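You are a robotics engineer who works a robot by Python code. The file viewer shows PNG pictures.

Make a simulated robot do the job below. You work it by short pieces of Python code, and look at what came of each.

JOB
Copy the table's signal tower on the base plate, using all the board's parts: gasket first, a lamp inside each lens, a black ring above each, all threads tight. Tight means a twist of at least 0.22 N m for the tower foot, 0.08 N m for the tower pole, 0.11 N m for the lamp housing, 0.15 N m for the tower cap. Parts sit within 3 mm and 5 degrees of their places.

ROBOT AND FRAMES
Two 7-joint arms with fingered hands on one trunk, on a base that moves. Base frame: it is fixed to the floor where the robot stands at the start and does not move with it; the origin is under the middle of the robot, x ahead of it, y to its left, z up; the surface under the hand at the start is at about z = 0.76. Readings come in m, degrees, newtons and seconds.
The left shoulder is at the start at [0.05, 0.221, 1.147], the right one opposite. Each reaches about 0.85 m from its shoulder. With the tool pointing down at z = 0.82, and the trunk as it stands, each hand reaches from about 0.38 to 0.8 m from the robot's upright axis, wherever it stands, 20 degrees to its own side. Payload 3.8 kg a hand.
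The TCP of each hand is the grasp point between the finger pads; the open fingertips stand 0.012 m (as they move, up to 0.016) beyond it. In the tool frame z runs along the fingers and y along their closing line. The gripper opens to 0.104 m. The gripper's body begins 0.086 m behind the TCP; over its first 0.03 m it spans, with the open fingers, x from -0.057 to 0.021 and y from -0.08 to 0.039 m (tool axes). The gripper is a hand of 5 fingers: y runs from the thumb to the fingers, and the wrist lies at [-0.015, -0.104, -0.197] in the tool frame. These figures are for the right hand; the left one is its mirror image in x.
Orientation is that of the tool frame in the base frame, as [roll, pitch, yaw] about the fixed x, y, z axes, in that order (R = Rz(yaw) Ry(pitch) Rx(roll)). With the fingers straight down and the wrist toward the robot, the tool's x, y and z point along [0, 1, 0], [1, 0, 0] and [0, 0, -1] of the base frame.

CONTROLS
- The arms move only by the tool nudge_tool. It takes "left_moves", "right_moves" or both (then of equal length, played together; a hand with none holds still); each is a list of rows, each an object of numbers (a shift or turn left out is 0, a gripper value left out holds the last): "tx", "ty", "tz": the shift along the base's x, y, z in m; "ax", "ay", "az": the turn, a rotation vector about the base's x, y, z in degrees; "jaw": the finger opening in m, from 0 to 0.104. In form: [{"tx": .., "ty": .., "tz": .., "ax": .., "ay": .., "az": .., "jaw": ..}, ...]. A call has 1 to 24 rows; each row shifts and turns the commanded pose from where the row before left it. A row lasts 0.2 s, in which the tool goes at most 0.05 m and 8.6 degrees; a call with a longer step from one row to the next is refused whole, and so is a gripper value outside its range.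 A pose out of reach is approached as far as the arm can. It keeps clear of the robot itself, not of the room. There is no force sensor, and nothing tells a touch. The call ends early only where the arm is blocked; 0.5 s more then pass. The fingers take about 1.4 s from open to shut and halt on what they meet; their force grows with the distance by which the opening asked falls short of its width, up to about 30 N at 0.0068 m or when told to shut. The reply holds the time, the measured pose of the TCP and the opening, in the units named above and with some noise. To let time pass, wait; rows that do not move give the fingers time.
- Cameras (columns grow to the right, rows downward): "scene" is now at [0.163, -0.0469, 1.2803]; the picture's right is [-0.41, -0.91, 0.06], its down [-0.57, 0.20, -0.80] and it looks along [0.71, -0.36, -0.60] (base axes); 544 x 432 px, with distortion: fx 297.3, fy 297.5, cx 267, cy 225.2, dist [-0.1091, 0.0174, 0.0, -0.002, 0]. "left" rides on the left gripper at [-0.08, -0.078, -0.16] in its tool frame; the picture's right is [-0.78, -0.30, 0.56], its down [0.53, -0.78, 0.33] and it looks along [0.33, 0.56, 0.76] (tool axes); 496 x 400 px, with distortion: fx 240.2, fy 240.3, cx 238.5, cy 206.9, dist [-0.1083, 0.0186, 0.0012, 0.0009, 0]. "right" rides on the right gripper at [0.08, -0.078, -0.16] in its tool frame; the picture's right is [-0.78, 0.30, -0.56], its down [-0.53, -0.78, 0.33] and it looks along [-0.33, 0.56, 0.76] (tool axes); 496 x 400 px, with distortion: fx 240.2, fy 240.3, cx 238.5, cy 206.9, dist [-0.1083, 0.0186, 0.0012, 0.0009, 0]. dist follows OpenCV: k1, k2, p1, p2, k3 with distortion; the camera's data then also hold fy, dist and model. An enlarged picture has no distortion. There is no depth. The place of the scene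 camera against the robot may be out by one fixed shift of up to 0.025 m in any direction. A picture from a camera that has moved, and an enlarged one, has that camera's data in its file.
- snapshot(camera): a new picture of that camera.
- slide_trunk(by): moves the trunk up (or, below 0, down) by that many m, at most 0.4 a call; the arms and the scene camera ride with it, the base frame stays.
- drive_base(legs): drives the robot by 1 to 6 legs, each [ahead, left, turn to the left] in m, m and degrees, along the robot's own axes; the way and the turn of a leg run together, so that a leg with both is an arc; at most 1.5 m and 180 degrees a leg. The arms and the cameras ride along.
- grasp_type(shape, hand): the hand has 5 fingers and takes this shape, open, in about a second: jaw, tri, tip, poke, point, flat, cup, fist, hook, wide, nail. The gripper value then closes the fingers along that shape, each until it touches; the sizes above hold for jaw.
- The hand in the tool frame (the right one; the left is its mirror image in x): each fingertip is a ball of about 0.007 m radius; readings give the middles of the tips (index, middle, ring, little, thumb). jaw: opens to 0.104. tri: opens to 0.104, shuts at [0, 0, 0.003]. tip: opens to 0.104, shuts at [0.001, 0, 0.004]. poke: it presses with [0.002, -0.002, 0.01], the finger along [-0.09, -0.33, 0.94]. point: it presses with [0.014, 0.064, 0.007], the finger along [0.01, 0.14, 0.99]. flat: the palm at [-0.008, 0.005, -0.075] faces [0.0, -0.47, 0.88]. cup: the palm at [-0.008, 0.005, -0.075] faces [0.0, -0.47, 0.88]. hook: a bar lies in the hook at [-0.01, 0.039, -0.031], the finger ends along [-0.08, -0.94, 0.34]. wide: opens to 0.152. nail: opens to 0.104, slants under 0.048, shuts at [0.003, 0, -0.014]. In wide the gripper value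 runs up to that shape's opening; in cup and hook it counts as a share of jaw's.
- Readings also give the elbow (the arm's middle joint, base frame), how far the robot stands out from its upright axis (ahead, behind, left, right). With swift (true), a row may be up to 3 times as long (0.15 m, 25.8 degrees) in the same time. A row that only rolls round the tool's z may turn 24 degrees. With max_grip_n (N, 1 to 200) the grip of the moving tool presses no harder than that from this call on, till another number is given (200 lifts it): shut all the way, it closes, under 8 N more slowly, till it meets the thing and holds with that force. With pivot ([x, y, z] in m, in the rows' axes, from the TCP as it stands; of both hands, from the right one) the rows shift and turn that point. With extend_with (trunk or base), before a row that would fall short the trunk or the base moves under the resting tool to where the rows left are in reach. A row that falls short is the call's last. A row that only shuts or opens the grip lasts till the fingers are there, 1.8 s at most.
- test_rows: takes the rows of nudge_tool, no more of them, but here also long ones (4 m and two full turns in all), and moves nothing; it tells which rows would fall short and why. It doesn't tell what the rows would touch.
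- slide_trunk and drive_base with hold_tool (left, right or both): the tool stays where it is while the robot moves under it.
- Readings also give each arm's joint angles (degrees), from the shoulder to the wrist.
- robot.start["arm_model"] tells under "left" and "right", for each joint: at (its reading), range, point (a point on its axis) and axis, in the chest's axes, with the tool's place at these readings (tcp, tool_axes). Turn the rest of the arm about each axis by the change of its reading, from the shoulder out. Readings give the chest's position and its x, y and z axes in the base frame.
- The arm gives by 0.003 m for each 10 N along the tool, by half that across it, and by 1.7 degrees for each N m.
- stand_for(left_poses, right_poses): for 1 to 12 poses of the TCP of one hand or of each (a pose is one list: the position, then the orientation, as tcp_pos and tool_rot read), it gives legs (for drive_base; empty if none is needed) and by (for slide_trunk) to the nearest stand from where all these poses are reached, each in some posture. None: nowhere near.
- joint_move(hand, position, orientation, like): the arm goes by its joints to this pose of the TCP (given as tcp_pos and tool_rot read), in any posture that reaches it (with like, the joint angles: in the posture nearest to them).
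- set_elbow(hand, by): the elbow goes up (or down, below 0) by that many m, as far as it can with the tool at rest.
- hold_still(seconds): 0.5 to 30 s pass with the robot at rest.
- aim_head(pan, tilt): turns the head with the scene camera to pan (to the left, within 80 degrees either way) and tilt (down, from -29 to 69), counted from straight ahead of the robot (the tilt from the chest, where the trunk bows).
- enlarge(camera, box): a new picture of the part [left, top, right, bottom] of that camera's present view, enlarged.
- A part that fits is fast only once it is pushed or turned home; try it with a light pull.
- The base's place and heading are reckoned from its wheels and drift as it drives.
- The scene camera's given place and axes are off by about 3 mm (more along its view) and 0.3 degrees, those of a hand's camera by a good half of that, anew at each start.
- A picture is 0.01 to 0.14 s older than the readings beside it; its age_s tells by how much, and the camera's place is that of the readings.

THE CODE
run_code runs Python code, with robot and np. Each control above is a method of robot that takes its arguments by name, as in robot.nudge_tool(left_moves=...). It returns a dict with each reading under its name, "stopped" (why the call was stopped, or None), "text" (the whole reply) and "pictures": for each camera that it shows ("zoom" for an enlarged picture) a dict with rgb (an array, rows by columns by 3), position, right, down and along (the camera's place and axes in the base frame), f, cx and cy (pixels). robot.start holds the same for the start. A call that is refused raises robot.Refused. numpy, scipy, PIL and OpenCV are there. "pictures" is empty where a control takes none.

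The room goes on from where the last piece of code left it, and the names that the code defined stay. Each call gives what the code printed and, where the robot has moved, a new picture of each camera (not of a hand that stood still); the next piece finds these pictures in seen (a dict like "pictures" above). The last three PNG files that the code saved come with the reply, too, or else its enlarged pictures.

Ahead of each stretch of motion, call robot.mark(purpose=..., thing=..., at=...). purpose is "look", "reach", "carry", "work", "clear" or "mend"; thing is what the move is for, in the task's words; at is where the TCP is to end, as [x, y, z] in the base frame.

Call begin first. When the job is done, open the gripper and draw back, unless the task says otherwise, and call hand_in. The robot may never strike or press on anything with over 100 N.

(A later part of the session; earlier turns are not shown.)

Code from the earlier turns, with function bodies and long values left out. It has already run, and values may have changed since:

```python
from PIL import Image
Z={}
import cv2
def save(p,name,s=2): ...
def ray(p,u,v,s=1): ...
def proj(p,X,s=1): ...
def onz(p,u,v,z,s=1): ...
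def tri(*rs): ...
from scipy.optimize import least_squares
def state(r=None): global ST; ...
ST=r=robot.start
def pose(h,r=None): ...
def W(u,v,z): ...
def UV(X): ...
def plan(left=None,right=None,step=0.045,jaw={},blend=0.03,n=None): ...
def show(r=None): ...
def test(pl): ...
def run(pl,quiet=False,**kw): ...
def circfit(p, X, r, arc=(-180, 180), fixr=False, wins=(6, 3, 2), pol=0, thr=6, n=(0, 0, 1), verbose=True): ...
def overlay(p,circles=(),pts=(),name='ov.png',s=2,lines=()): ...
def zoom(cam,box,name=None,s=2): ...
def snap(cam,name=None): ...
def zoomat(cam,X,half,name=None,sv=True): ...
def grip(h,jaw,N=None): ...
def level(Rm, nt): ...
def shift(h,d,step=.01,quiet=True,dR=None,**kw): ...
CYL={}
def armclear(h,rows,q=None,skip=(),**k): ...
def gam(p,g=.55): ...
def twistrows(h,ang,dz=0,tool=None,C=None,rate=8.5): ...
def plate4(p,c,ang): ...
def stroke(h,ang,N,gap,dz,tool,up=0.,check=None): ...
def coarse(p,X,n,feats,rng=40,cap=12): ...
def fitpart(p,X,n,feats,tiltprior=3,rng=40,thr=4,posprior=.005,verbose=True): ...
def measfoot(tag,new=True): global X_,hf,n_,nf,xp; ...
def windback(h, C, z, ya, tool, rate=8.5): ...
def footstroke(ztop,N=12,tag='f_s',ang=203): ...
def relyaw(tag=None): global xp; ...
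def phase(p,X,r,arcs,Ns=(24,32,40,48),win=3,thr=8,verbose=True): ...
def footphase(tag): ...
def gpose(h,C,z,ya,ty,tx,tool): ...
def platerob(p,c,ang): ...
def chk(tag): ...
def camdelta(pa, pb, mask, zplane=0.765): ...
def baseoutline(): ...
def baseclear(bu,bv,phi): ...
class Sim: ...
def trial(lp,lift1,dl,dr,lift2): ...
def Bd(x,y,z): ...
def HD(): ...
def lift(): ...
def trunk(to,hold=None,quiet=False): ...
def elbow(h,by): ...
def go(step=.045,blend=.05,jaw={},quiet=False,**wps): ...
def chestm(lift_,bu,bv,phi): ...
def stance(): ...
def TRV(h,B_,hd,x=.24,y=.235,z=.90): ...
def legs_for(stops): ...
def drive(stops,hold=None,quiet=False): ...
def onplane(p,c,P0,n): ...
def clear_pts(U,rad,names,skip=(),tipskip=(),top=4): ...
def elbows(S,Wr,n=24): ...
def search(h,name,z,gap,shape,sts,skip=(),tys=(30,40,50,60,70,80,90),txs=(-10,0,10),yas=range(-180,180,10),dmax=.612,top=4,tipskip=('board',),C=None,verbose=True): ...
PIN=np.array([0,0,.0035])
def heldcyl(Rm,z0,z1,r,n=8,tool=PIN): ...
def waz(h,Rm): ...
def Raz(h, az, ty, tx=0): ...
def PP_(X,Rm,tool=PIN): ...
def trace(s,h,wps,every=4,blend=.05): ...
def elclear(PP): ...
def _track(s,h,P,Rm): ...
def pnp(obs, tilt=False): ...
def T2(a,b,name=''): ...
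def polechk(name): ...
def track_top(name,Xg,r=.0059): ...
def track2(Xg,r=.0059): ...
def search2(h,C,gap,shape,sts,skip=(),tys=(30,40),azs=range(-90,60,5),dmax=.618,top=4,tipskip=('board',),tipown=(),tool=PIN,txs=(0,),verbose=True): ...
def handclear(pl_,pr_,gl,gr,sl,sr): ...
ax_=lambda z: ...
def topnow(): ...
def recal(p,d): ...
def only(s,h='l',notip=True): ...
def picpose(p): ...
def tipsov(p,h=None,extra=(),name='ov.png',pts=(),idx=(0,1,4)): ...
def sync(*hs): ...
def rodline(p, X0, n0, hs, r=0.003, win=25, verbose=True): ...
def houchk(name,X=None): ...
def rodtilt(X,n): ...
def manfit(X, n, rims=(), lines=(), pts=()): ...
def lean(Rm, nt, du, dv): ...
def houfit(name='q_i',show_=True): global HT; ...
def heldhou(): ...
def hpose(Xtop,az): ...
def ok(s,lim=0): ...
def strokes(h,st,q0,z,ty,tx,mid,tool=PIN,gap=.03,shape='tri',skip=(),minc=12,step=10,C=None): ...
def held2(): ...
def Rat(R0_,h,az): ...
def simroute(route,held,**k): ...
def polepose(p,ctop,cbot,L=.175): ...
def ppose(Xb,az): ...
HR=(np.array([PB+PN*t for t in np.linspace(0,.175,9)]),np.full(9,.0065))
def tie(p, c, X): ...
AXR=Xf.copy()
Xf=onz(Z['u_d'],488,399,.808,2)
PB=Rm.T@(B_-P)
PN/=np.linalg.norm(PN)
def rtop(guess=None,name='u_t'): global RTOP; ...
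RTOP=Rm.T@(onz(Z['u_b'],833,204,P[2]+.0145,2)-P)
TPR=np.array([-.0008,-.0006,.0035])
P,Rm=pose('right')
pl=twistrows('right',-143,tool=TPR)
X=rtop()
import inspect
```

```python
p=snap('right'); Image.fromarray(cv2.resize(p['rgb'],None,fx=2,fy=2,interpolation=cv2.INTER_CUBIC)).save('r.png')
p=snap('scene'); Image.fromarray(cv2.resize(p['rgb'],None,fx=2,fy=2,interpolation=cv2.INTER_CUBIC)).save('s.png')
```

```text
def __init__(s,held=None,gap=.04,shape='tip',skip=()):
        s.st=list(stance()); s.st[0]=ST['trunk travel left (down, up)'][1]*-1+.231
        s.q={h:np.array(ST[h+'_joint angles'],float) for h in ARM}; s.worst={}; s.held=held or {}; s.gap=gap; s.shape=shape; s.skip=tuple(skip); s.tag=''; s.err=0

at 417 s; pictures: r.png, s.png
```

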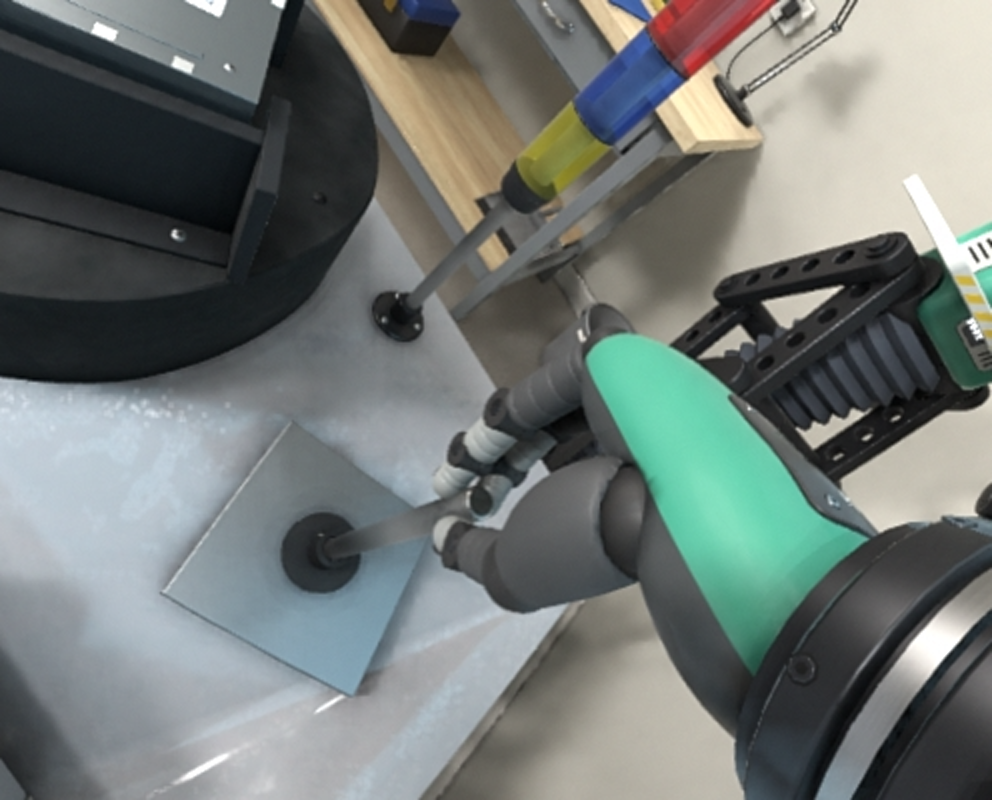

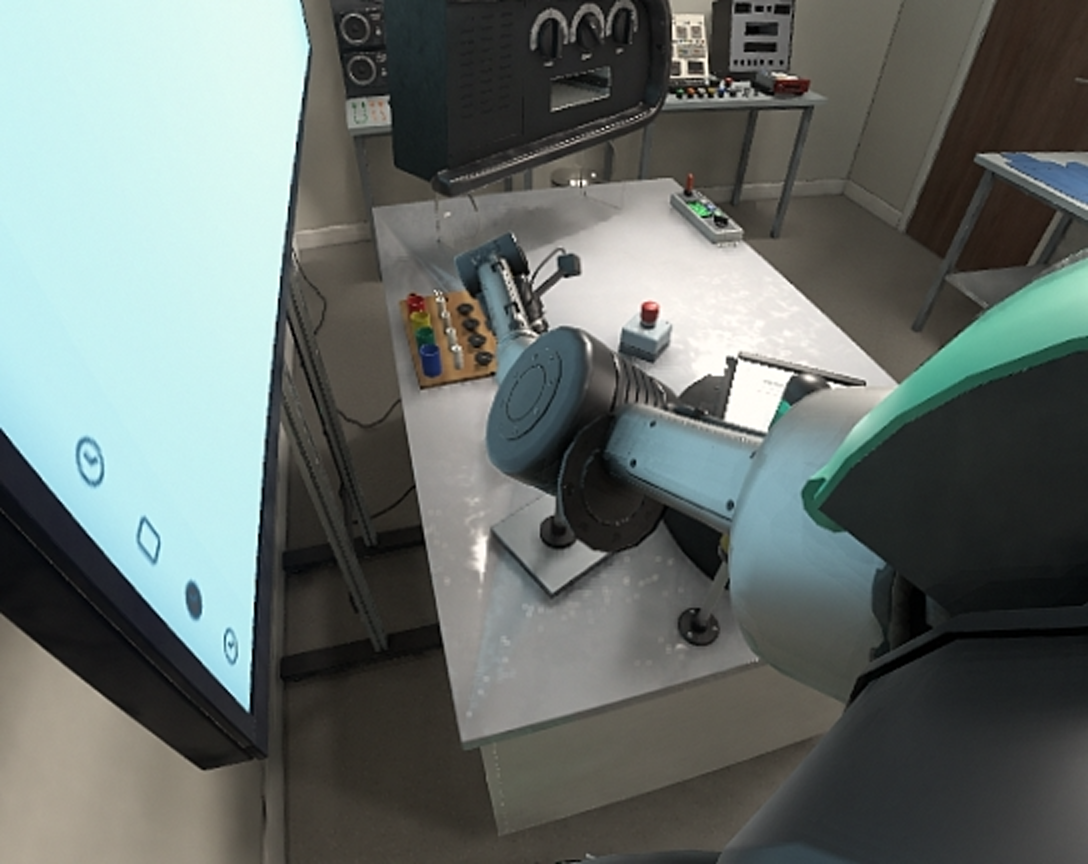

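```python
sync('right')
pa=gam(zoomat('right',np.r_[AXR[:2],.81],.04,'v_b',sv=False),.55); save(pa,'a.png')
pb=gam(zoomat('right',pose('right')[0]+[0,0,.01],.03,'v_t',sv=False),.55); save(pb,'b.png')
print(np.array(ST['right_fingertips']), waz('right',pose('right')[1]))
```

```text
[[ 0.0088  0.0079  0.0048]
 [-0.0093  0.0086  0.0033]
 [-0.025  -0.0039 -0.0654]
 [-0.0368 -0.0052 -0.0707]
 [ 0.0002 -0.0141  0.0035]] -34.90473325038489
at 417 s; pictures: a.png, b.png
```

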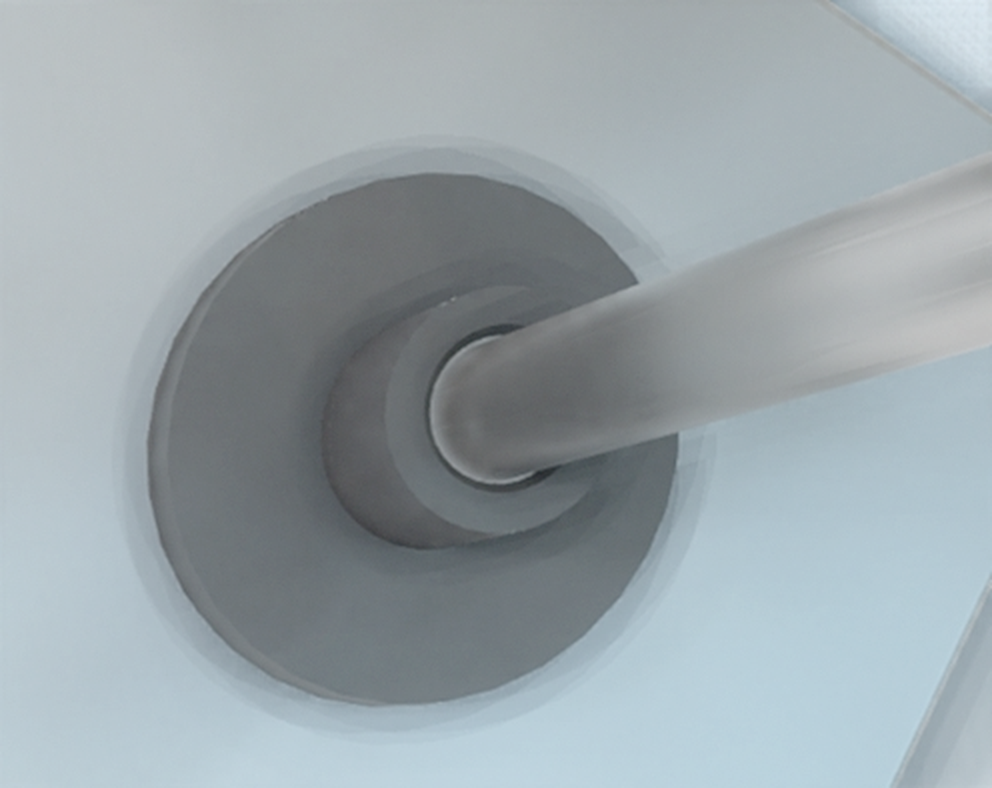

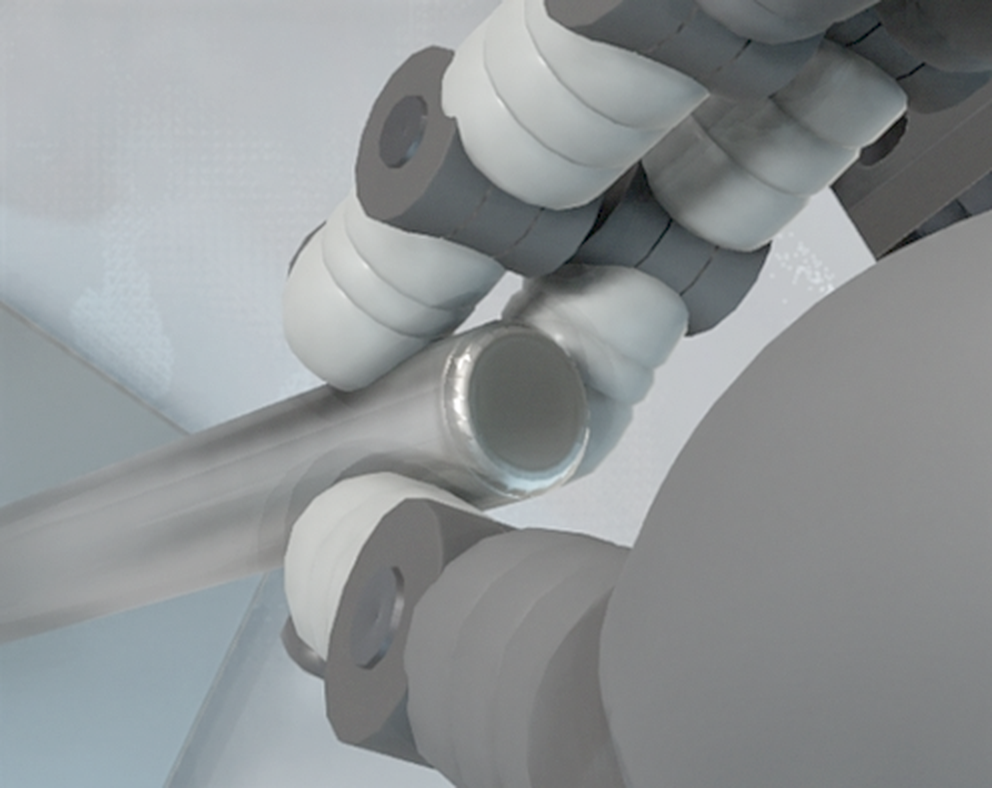

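```python
robot.mark(purpose='work',thing='tower pole',at=np.r_[AXR[:2],.956].round(3).tolist())
grip('right',.026)
sync('right')
pa=gam(zoomat('right',np.r_[AXR[:2],.81],.04,'v_b2',sv=False),.55); save(pa,'a.png')
pb=gam(zoomat('right',pose('right')[0]+[0,0,.01],.03,'v_t2',sv=False),.55); save(pb,'b.png')
show()
```

```text
right gap 0.0264 tips [[0.0087, 0.0204, 0.0044], [-0.0088, 0.0199, 0.0025], [0.0, -0.0211, 0.0031]] None
left uvz [-0.1652 -0.3007  0.9326] rot [-175.9, 43.1, 139.5] gap 0.0295 q [-52.9, 17.4, -10.0, 133.6, -40.7, -39.9, 117.4] elbow [-0.6399 -0.197   1.1645]
right uvz [0.2434 0.1873 0.9557] rot [179.83340744945903, 1.3509775995964008, -96.04151177029671] gap 0.0264 q [56.8, 1.5, 49.0, 36.3, -59.2, -115.1, 142.8] elbow [0.0068 0.1212 1.2122]
t 418.7 base uv [-0.3381 -0.0009] hd -11.3 chest [0.2171, 0.378, 1.356] pitch 0.2 trunk [-0.425, 0.031] out [0.621, 0.364, 0.365, 0.439] stopped None
at 419 s; pictures: scene, right, a.png, b.png
```

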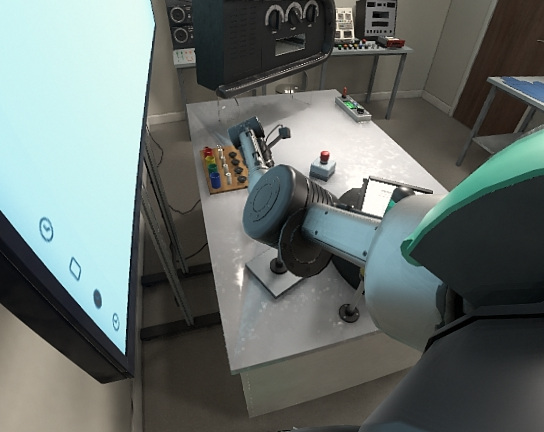

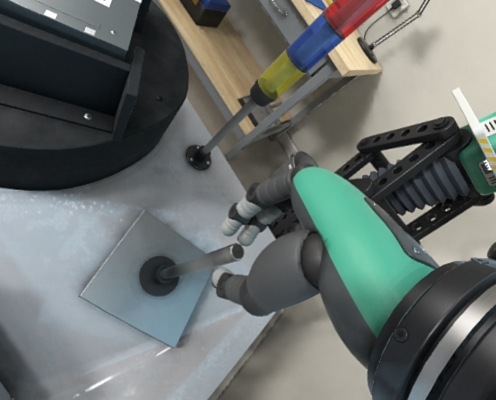

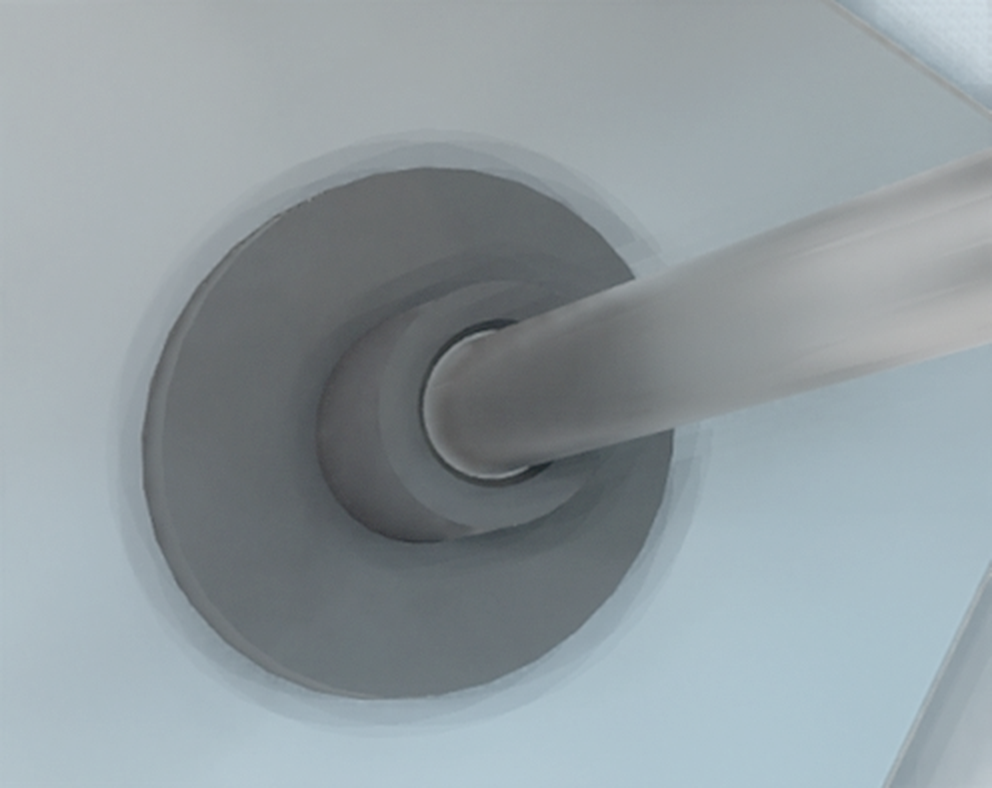

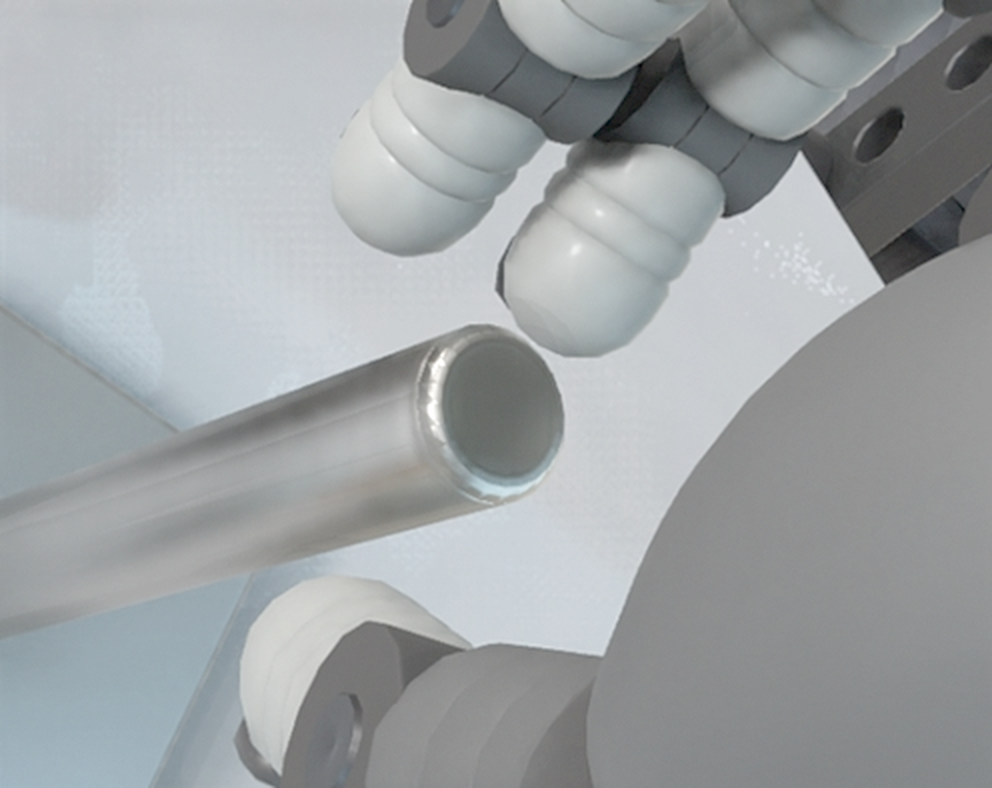

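```python
def poletop(tag='',show_=False):
    p=snap('right'); P,Rm=picpose(p)
    pa=gam(zoomat('right',np.r_[AXR[:2],.81],.04,'v_b'+tag,sv=False),.55)
    pb=gam(zoomat('right',np.r_[AXR[:2],.969],.02,'v_t'+tag,sv=False),.55)
    Xb=coarse(pa,np.r_[AXR[:2],.808],np.array([0,0,1.]),[(-.024,.0245,(-130,130))],25)
    Xb,r1=circfit(pa,np.r_[Xb[:2],.808],.00725,arc=(-110,110),wins=(6,3,2),fixr=False,thr=3,verbose=False)
    Xt=coarse(pb,np.r_[Xb[:2],.969],np.array([0,0,1.]),[(0,.0052,(-180,180))],70)
    Xt,r2=circfit(pb,Xt,.0052,wins=(8,4,3),thr=3,verbose=False)
    o=pb['position']; d=(Xt-o)/np.linalg.norm(Xt-o); Q,e=tri((o,d),(Xb,np.array([0,0,1.])))
    print('foot axis',UV(Xb),'dia %.1f'%(r1*2e3),'top',UV(Q),'dia %.1f'%(r2*2e3),'miss',np.round(e,4),'hand',UV(P),'az %.0f'%waz('right',Rm))
    if show_:
        overlay(pa,[(Xb,r1)],name='a.png'); overlay(pb,[(Xt,r2)],name='b.png')
    return Xb,Q
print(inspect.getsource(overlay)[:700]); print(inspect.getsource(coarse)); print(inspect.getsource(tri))
Xb,Q=poletop('3',True)
```

```text
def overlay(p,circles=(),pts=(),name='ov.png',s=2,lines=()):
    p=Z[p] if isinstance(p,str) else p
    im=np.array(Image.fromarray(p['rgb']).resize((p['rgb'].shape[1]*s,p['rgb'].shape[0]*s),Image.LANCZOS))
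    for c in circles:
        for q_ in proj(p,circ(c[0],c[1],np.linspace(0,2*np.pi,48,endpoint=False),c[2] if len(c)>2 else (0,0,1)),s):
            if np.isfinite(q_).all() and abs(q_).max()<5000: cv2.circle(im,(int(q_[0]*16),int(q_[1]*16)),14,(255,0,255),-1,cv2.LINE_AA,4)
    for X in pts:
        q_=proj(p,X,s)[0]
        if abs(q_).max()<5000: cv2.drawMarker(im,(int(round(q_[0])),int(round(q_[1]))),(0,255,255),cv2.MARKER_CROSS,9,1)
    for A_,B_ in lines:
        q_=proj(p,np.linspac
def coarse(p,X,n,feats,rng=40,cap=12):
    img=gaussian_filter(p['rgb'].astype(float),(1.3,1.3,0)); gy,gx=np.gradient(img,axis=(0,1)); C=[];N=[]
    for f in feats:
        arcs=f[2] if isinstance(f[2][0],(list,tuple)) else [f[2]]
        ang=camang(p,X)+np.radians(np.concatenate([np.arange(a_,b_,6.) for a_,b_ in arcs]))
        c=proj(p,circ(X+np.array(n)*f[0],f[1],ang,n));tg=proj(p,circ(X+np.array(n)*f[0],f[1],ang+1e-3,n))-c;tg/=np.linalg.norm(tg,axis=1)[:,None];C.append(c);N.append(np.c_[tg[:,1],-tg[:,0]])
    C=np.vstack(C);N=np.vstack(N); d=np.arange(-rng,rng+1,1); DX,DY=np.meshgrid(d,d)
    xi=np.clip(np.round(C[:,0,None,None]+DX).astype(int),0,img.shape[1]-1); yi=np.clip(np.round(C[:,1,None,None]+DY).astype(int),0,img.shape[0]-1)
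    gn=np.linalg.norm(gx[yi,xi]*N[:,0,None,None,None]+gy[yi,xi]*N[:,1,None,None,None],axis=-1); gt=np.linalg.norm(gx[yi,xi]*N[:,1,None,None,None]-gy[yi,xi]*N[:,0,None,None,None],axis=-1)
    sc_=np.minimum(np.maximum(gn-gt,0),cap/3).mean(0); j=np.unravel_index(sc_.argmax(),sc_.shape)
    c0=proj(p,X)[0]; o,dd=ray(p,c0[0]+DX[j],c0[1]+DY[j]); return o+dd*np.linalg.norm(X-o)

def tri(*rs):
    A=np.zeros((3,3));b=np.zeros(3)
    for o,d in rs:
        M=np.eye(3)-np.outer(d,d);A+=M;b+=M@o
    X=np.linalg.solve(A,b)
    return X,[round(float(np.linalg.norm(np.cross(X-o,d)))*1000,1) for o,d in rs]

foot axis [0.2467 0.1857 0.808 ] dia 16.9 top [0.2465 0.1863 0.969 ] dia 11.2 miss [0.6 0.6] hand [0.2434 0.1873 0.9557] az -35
at 419 s; pictures: a.png, b.png
```

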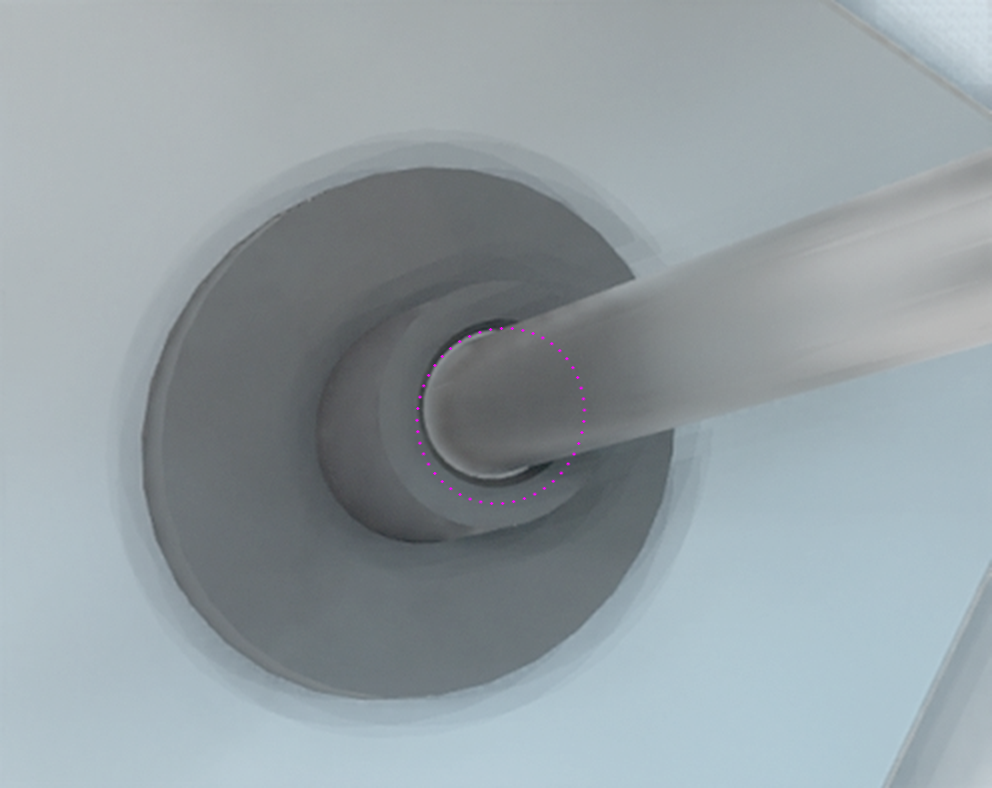

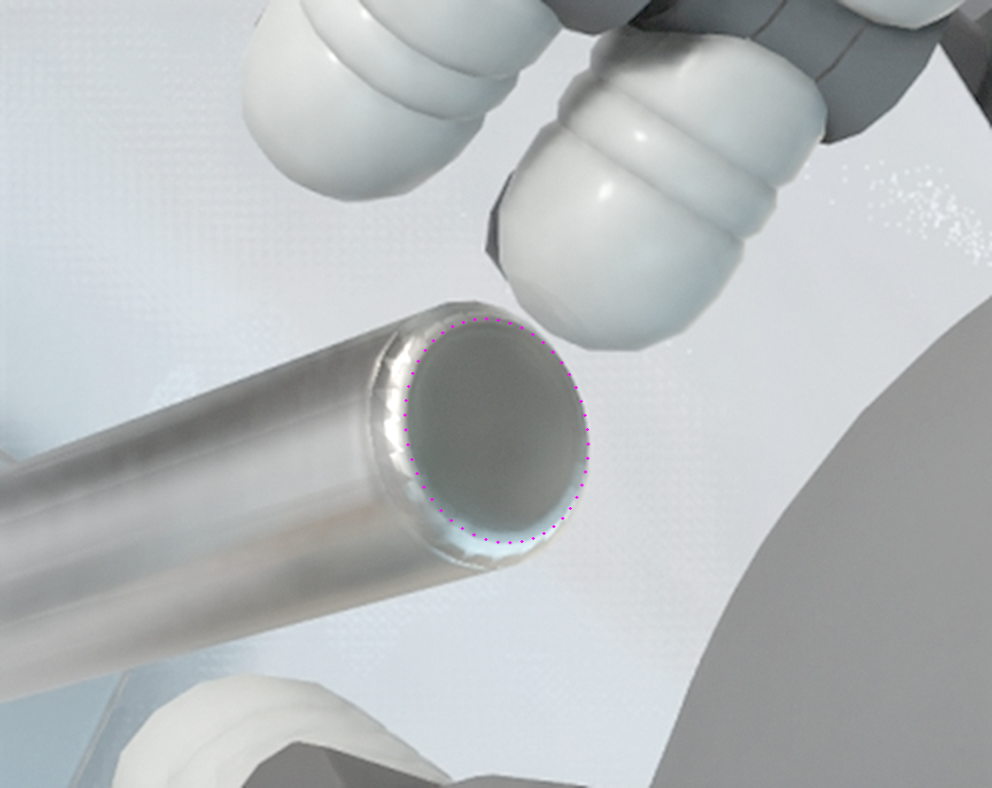

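```python
pa=Z['v_b3']; pa=gam(pa,.55)
X,n=manfit(np.r_[AXR[:2],.808],np.array([0,0,1.]),rims=[(pa,0,.0116,[(378,400),(395,340),(430,300),(480,281),(390,460),(430,505),(480,529),(540,522)])]) if False else (None,None)
def fitc(p,px,z):
    Q=np.array([onz(p,*c,z,2) if False else (lambda o,d:o+d*(z-o[2])/d[2])(*ray(p,*c,2)) for c in px])
    s=least_squares(lambda x:(np.linalg.norm(Q[:,:2]-x[:2],axis=1)-x[2])*1e3,np.r_[Q[:,:2].mean(0),.01]); print(UV(np.r_[s.x[:2],z]),'dia %.1f'%(s.x[2]*2e3),np.abs(s.fun).max().round(2)); return np.r_[s.x[:2],z]
X1=fitc(pa,[(378,400),(395,340),(430,300),(480,281),(390,460),(430,505),(480,529),(540,522)],.808)
X2,r=circfit(pa,X1,.0116,arc=(-120,120),thr=2,wins=(4,2))
X3,r=circfit(pa,np.r_[X1[:2],.783],.0255,arc=[(-170,-80),(80,170)],thr=4,wins=(12,6,3))
pb=gam(Z['v_t3'],.55); Xt,r2=circfit(pb,np.r_[X1[:2],.969],.0056,wins=(20,8,4,3),thr=3)
o=pb['position']; d=(Xt-o)/np.linalg.norm(Xt-o); Q,e=tri((o,d),(X2,np.array([0,0,1.]))); print(UV(Q),e)
overlay(pa,[(X2,.0116),(X3,r)],name='a.png'); overlay(pb,[(Xt,r2)],name='b.png')
```

```text
[0.2458 0.1868 0.808 ] dia 24.5 0.33
circle [0.2462 0.1868 0.808 ] dia 23.85 n 54 mad 0.03
circle [0.2449 0.1864 0.783 ] dia 54.20 n 41 mad 0.04
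circle [0.2463 0.1869 0.969 ] dia 11.22 n 86 mad 0.06
[0.2462 0.1868 0.9689] [0.0, 0.0]
at 419 s; pictures: a.png, b.png
```

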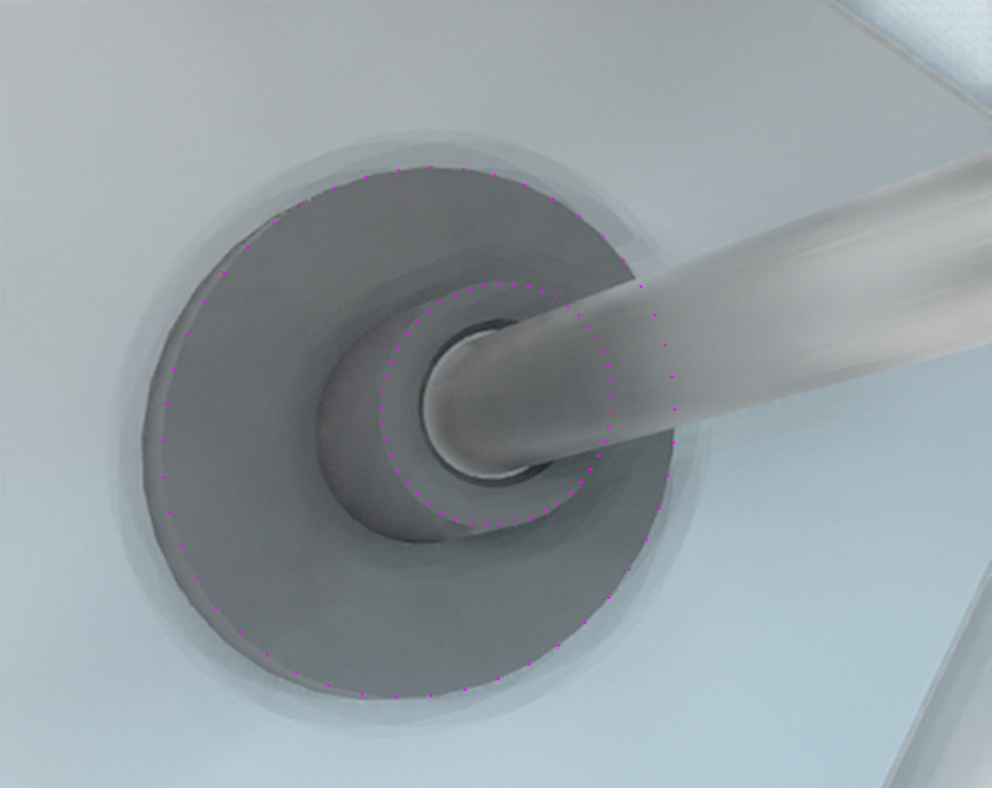

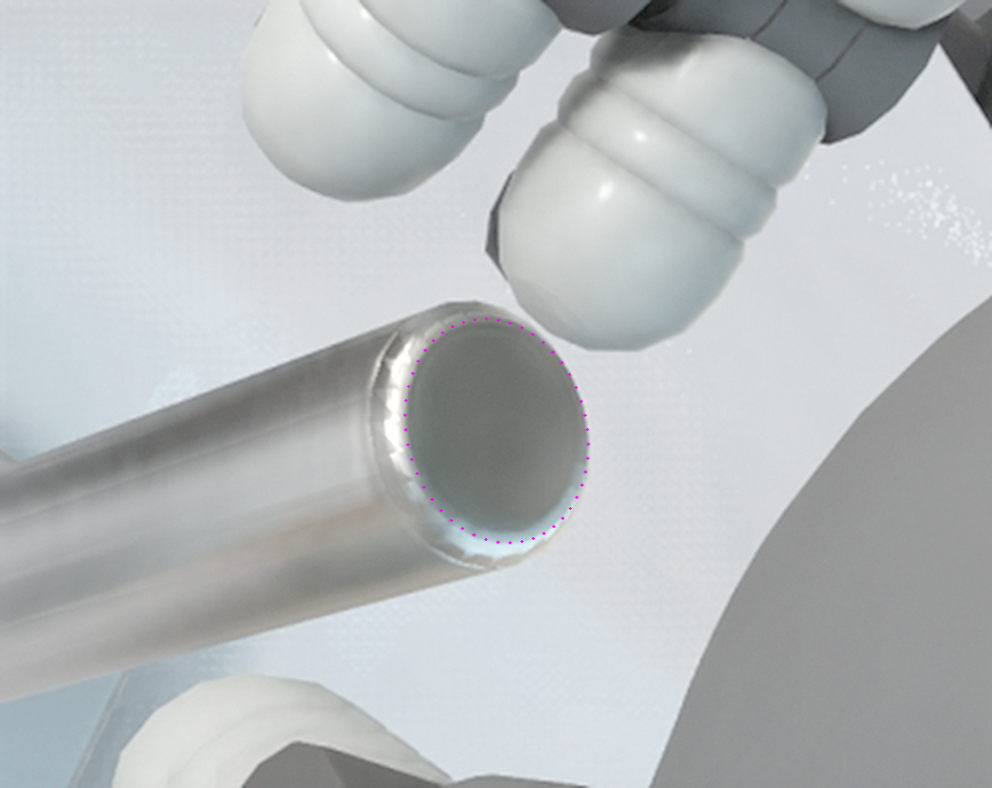

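```python
def poletop(tag='',show_=False,z0=.968):
    p=snap('right'); P,Rm=picpose(p)
    pa=gam(zoomat('right',np.r_[AXP[:2],.81],.04,'v_b'+tag,sv=False),.55)
    pb=gam(zoomat('right',np.r_[AXP[:2],z0],.02,'v_t'+tag,sv=False),.55); n=np.array([0,0,1.])
    Xb=coarse(pa,np.r_[AXP[:2],.808],n,[(0,.0119,(-120,120)),(-.0225,.027,[(-150,-60),(60,150)]),(0,.0075,(-100,100))],30,cap=9)
    Xb=onz(pa,*proj(pa,Xb)[0],.808)
    Xb,r1=circfit(pa,Xb,.0119,arc=(-120,120),wins=(4,2),thr=2,fixr=True,verbose=False)
    Xt=coarse(pb,np.r_[Xb[:2],z0],n,[(0,.0056,(-180,180))],50)
    Xt,r2=circfit(pb,Xt,.0056,wins=(8,4,3),thr=3,verbose=False)
    o=pb['position']; d=(Xt-o)/np.linalg.norm(Xt-o); Q,e=tri((o,d),(Xb,n))
    print('t',ST['time'],'foot axis',UV(Xb),'top',UV(Q),'dia %.1f'%(r2*2e3),'miss',e,'hand',UV(P),'az %.0f'%waz('right',Rm),'pole in tool',(Rm.T@(Q-P)*1e3).round(1))
    if show_:
        overlay(pa,[(Xb,r1)],name='a.png'); overlay(pb,[(Xt,r2)],name='b.png')
    return Xb,Q
AXP=W(.2454,.1874,.808)
PT=np.array([-.0002,-.0011,.0035])
poletop('4')
def upright(h,az):
    Rv=level(pose(h)[1],np.array([0,0,-1.])); return Rat(Rv,h,az)
zt=.952
wp=[PP_(np.r_[AXP[:2],zt],upright('right',a),PT) for a in (-60,-100,-140,-180)]
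s=Sim(held=heldhou(),gap=.026,shape='tri',skip=('pole',)).arms('wb',right=wp,blend=0); s.rep(6)
pl=plan(right=wp,step=.05,blend=0); print(len(pl['right_moves']),test(pl)[:200]); print(list(CYL.keys()))
```

```text
t 418.7 foot axis [0.2462 0.1868 0.808 ] top [0.2462 0.1868 0.9688] dia 11.3 miss [0.0, 0.0] hand [0.2434 0.1873 0.9557] az -35 pole in tool [  0.6  -2.6 -13.2]
  err 0.0002 [(-24.3, 'self', 'r', '', 'wb'), (-13.6, 'self', 'l', '', 'wb'), (58.5, 'cab', '', 'base', 'wb'), (60.9, 'wall', 'l', 'middle', 'wb'), (64.6, 'screen', 'r', 'elbow', 'wb'), (64.7, 'screen', '', 'head', 'wb')]
   left [-53.  17. -10. 134. -41. -40. 117.] el uv [-0.64 -0.2   1.16] body [-0.2  0.3]
   right [ 24. -23.  47. 104. -22. -67. -19.] el uv [-0.16  0.06  1.11] body [ 0.14 -0.13]
19 every row is in reach
right fingertips at the last pose, as now bent (base frame): [[0.637, -0.125, 0.952], [0.625, -0.138, 0.953], [0.594, -0.132, 1.012], [0.585, -0.139, 1.019], [0.601, -0.104, 0.95
['blue', 'green', 'yellow', 'red', 'lamp1', 'ring1', 'lamp2', 'ring2', 'lamp3', 'ring3', 'lamp4', 'ring4', 'gped', 'brass', 'cap', 'polesock', 'model', 'postA', 'postB', 'estop', 'newfoot', 'newfl', 'fped', 'peg']
at 419 s; pictures: scene, 1027_zoom.png, 1029_zoom.png
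```

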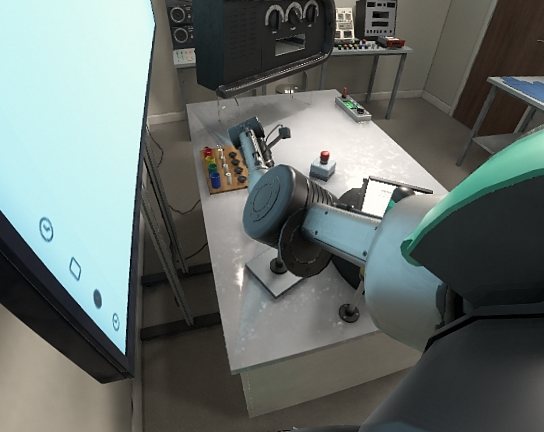

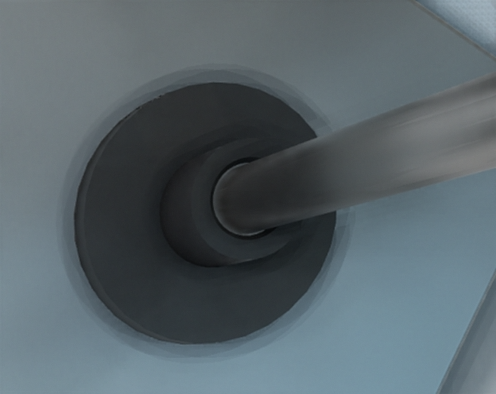

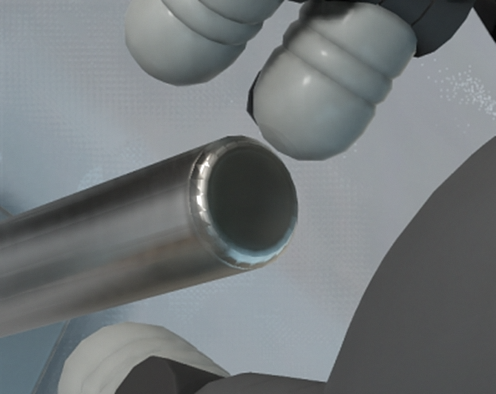

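```python
robot.mark(purpose='work',thing='tower pole',at=wp[-1][0].round(3).tolist())
run(pl); sync('right'); Xb,Q=poletop('5',True)
```

```text
left uvz [-0.1653 -0.3007  0.9326] rot [-175.9, 43.1, 139.5] gap 0.0295 q [-53.0, 17.5, -10.0, 133.8, -40.6, -40.1, 117.3] elbow [-0.6417 -0.2011  1.1671]
right uvz [0.2474 0.1879 0.9552] rot [179.8, 0.2, 47.2] gap 0.0266 q [-0.3, 25.7, 7.1, 103.6, 7.4, -72.9, 31.5] elbow [-0.1589  0.3063  1.0931]
t 422.9 base uv [-0.3381 -0.0009] hd -11.3 chest [0.2173, 0.378, 1.355] pitch 0.2 trunk [-0.425, 0.031] out [0.508, 0.364, 0.366, 0.474] stopped None
t 422.9 foot axis [0.2454 0.1874 0.808 ] top [0.2454 0.1874 0.9696] dia 11.0 miss [0.0, 0.0] hand [0.2482 0.1865 0.9554] az 180 pole in tool [ -1.3  -2.6 -14.2]
at 423 s; pictures: scene, right, a.png, b.png
```

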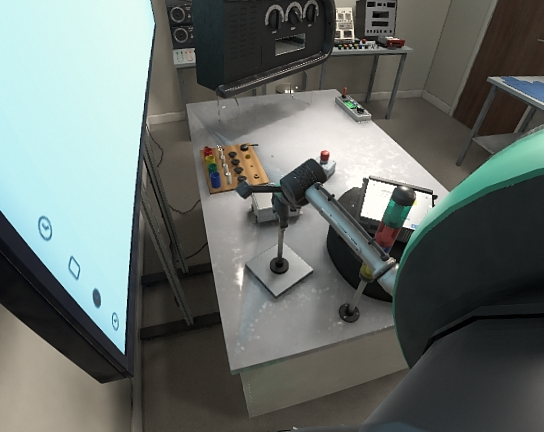

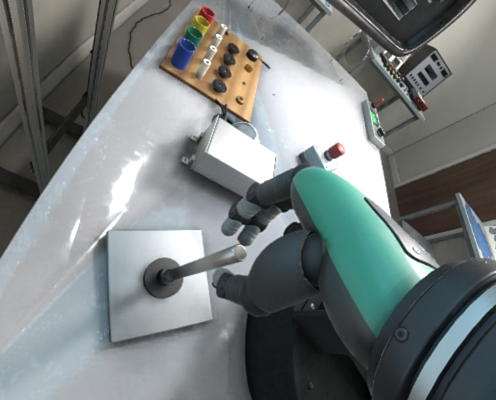

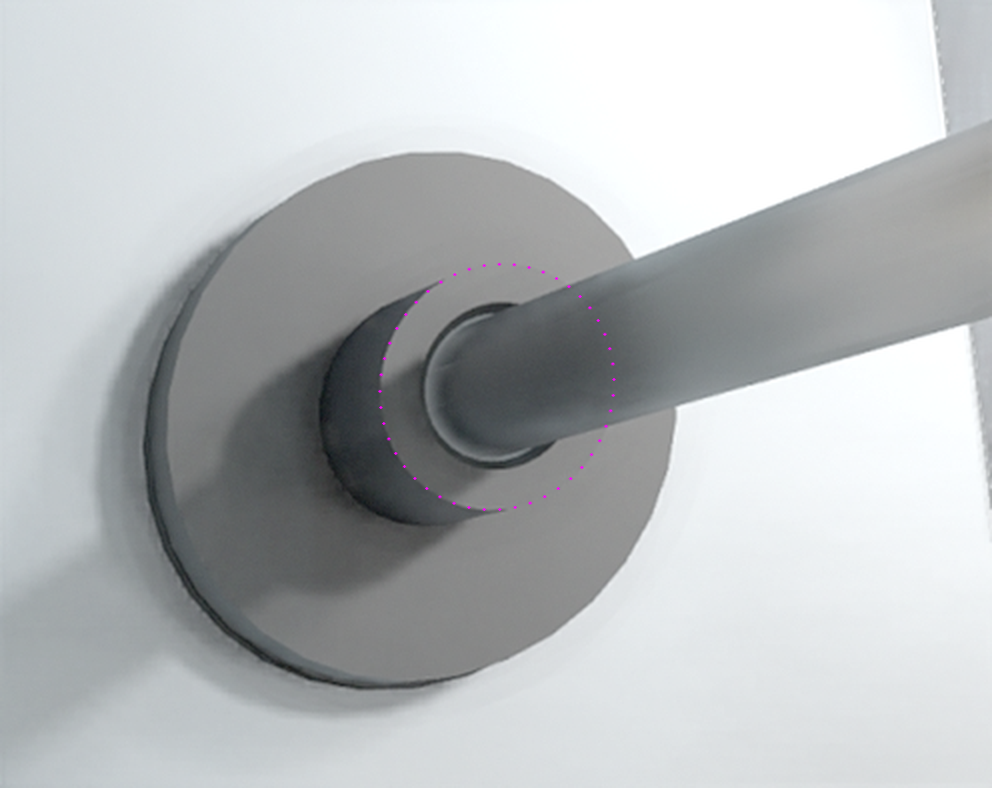

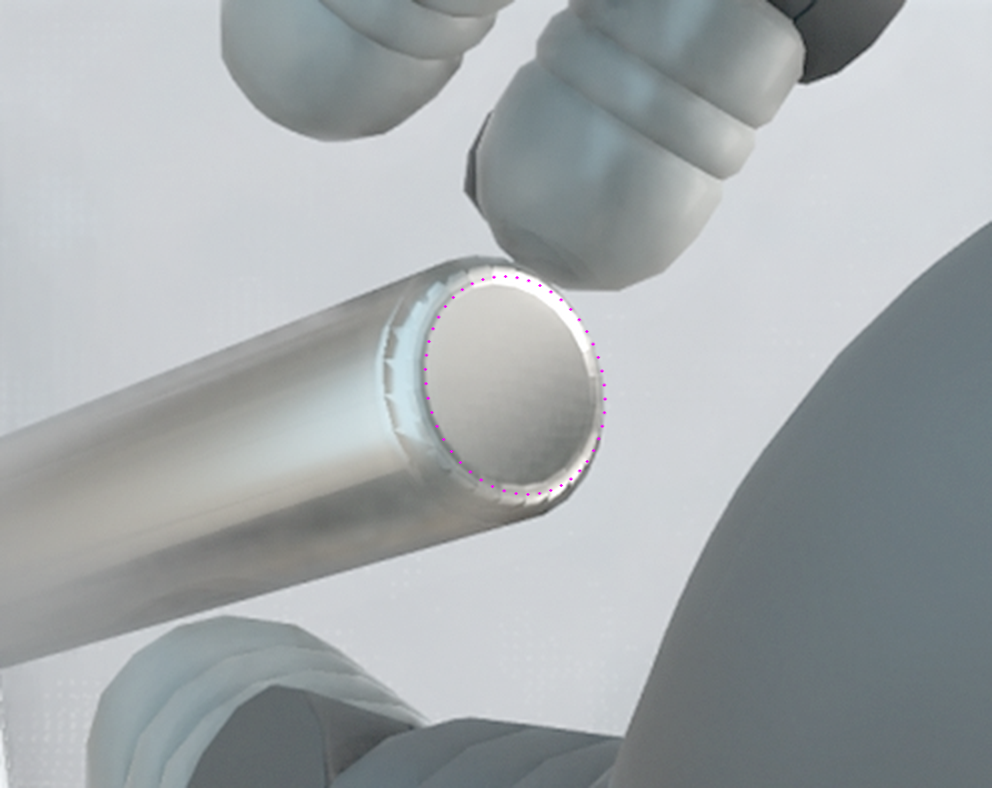

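```python
CYL['pole']=CYL['model'] if False else CYL.get('pole',None)
del CYL['pole']
print(CYL['model'],CYL['newfoot'])
def nowclear(held=None,gap=.03,shape='tri',skip=(),n=5):
    s=Sim(held=held or {},gap=gap,shape=shape,skip=skip); s.tag='now'; s.check(); s.worst={k:v for k,v in s.worst.items() if k[0]!='self'}; print(sorted([(v[0],k[0],k[1],v[1]) for k,v in s.worst.items()])[:n])
nowclear(heldhou())
P,Rm=pose('right'); d=np.r_[(Q-(P+Rm@PT))[:2],0]; print('corr',d)
def rollrows(h,ang,dz=0,rate=20,jaw=None):
    n=int(np.ceil(abs(ang)/rate-1e-6)); w=np.r_[.5,np.ones(n-1),.5]; w/=w.sum()
    rows=[dict(tz=round(float(dz*k),6),az=round(float(ang*k),4)) for k in w]
    if jaw is not None: rows[0]['jaw']=jaw
    return {h+'_moves':rows}
pl=twistrows('right',-140,-.0006,C=np.r_[Q[:2],0]); print(len(pl['right_moves']),test(pl)[:100])
```

```text
(0.059, 0.3213, 0.021, 0.76, 1.185) (0.2447, 0.187, 0.012, 0.776, 0.809)
[(33.4, 'model', 'r', 'fore'), (58.5, 'cab', '', 'base'), (61.1, 'wall', 'l', 'middle'), (64.6, 'screen', '', 'head'), (78.0, 'screen', 'l', 'cam')]
corr [-0.0019  0.0003  0.    ]
18 every row is in reach
right fingertips at the last pose, as now bent (base frame): [[0.59, -0.126, 0
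at 423 s; pictures: scene
```

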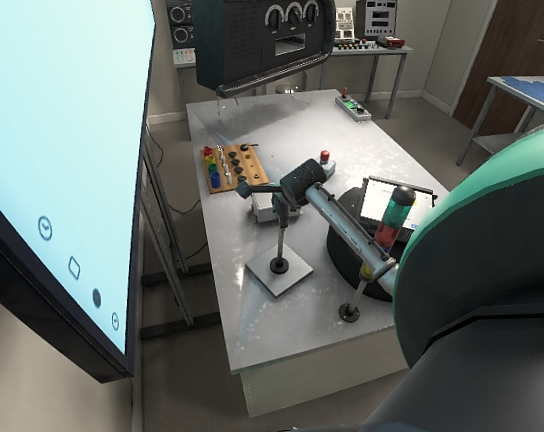

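```python
robot.mark(purpose='work',thing='tower pole',at=np.r_[AXP[:2],.955].round(3).tolist())
r=robot.nudge_tool(right_moves=[dict(tx=float(d[0]),ty=float(d[1]),jaw=.02),dict(jaw=0.)],max_grip_n=10); state(r)
print(r['right_finger_gap'],np.array(r['right_fingertips'])[[0,1,4]].tolist()); sync('right'); poletop('6')
run(twistrows('right',-140,-.0006,C=np.r_[AXP[:2],0]),quiet=True); sync('right'); print(ST['right_finger_gap'],np.array(ST['right_fingertips'])[[0,1,4]].tolist(),ST['right_joint angles']); poletop('7')
pa=snap('right')
grip('right',.026); sync('right'); Xb,Q=poletop('8',True); pb=snap('right')
MASK=np.zeros((400,496),np.uint8); MASK[20:395,5:200]=255
camdelta(pb,pa,MASK)
```

```text
0.0061 [[0.0091, 0.0083, 0.0042], [-0.0089, 0.0069, 0.0037], [-0.0003, -0.0145, 0.0031]]
t 424.5 foot axis [0.2453 0.1885 0.808 ] top [0.2453 0.1885 0.9694] dia 11.0 miss [0.0, 0.0] hand [0.2468 0.1895 0.9555] az 180 pole in tool [  0.8  -1.6 -14. ]
0.0033 [[0.0099, 0.0078, 0.0034], [-0.009, 0.0043, 0.0044], [-0.0001, -0.0131, 0.0034]] [53.8, -0.2, 44.3, 40.8, -57.7, -115.6, 140.2]
t 428.5 foot axis [0.2464 0.1869 0.808 ] top [0.2464 0.187  0.9688] dia 11.3 miss [0.0, 0.0] hand [0.2432 0.1867 0.9538] az -41 pole in tool [  2.   -2.5 -15. ]
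right gap 0.0257 tips [[0.0074, 0.0196, 0.0041], [-0.0089, 0.0206, 0.0031], [-0.0008, -0.0224, 0.0031]] None
t 430.0 foot axis [0.2463 0.1846 0.808 ] top [0.2464 0.1845 0.9686] dia 11.2 miss [0.1, 0.1] hand [0.242  0.1847 0.955 ] az -41 pole in tool [  2.2  -3.7 -13.6]
camera turned (deg, base xyz) [ 0.089 -0.079  0.079] n 64 mad 0.26
at 430 s; pictures: scene, right, a.png, b.png
```

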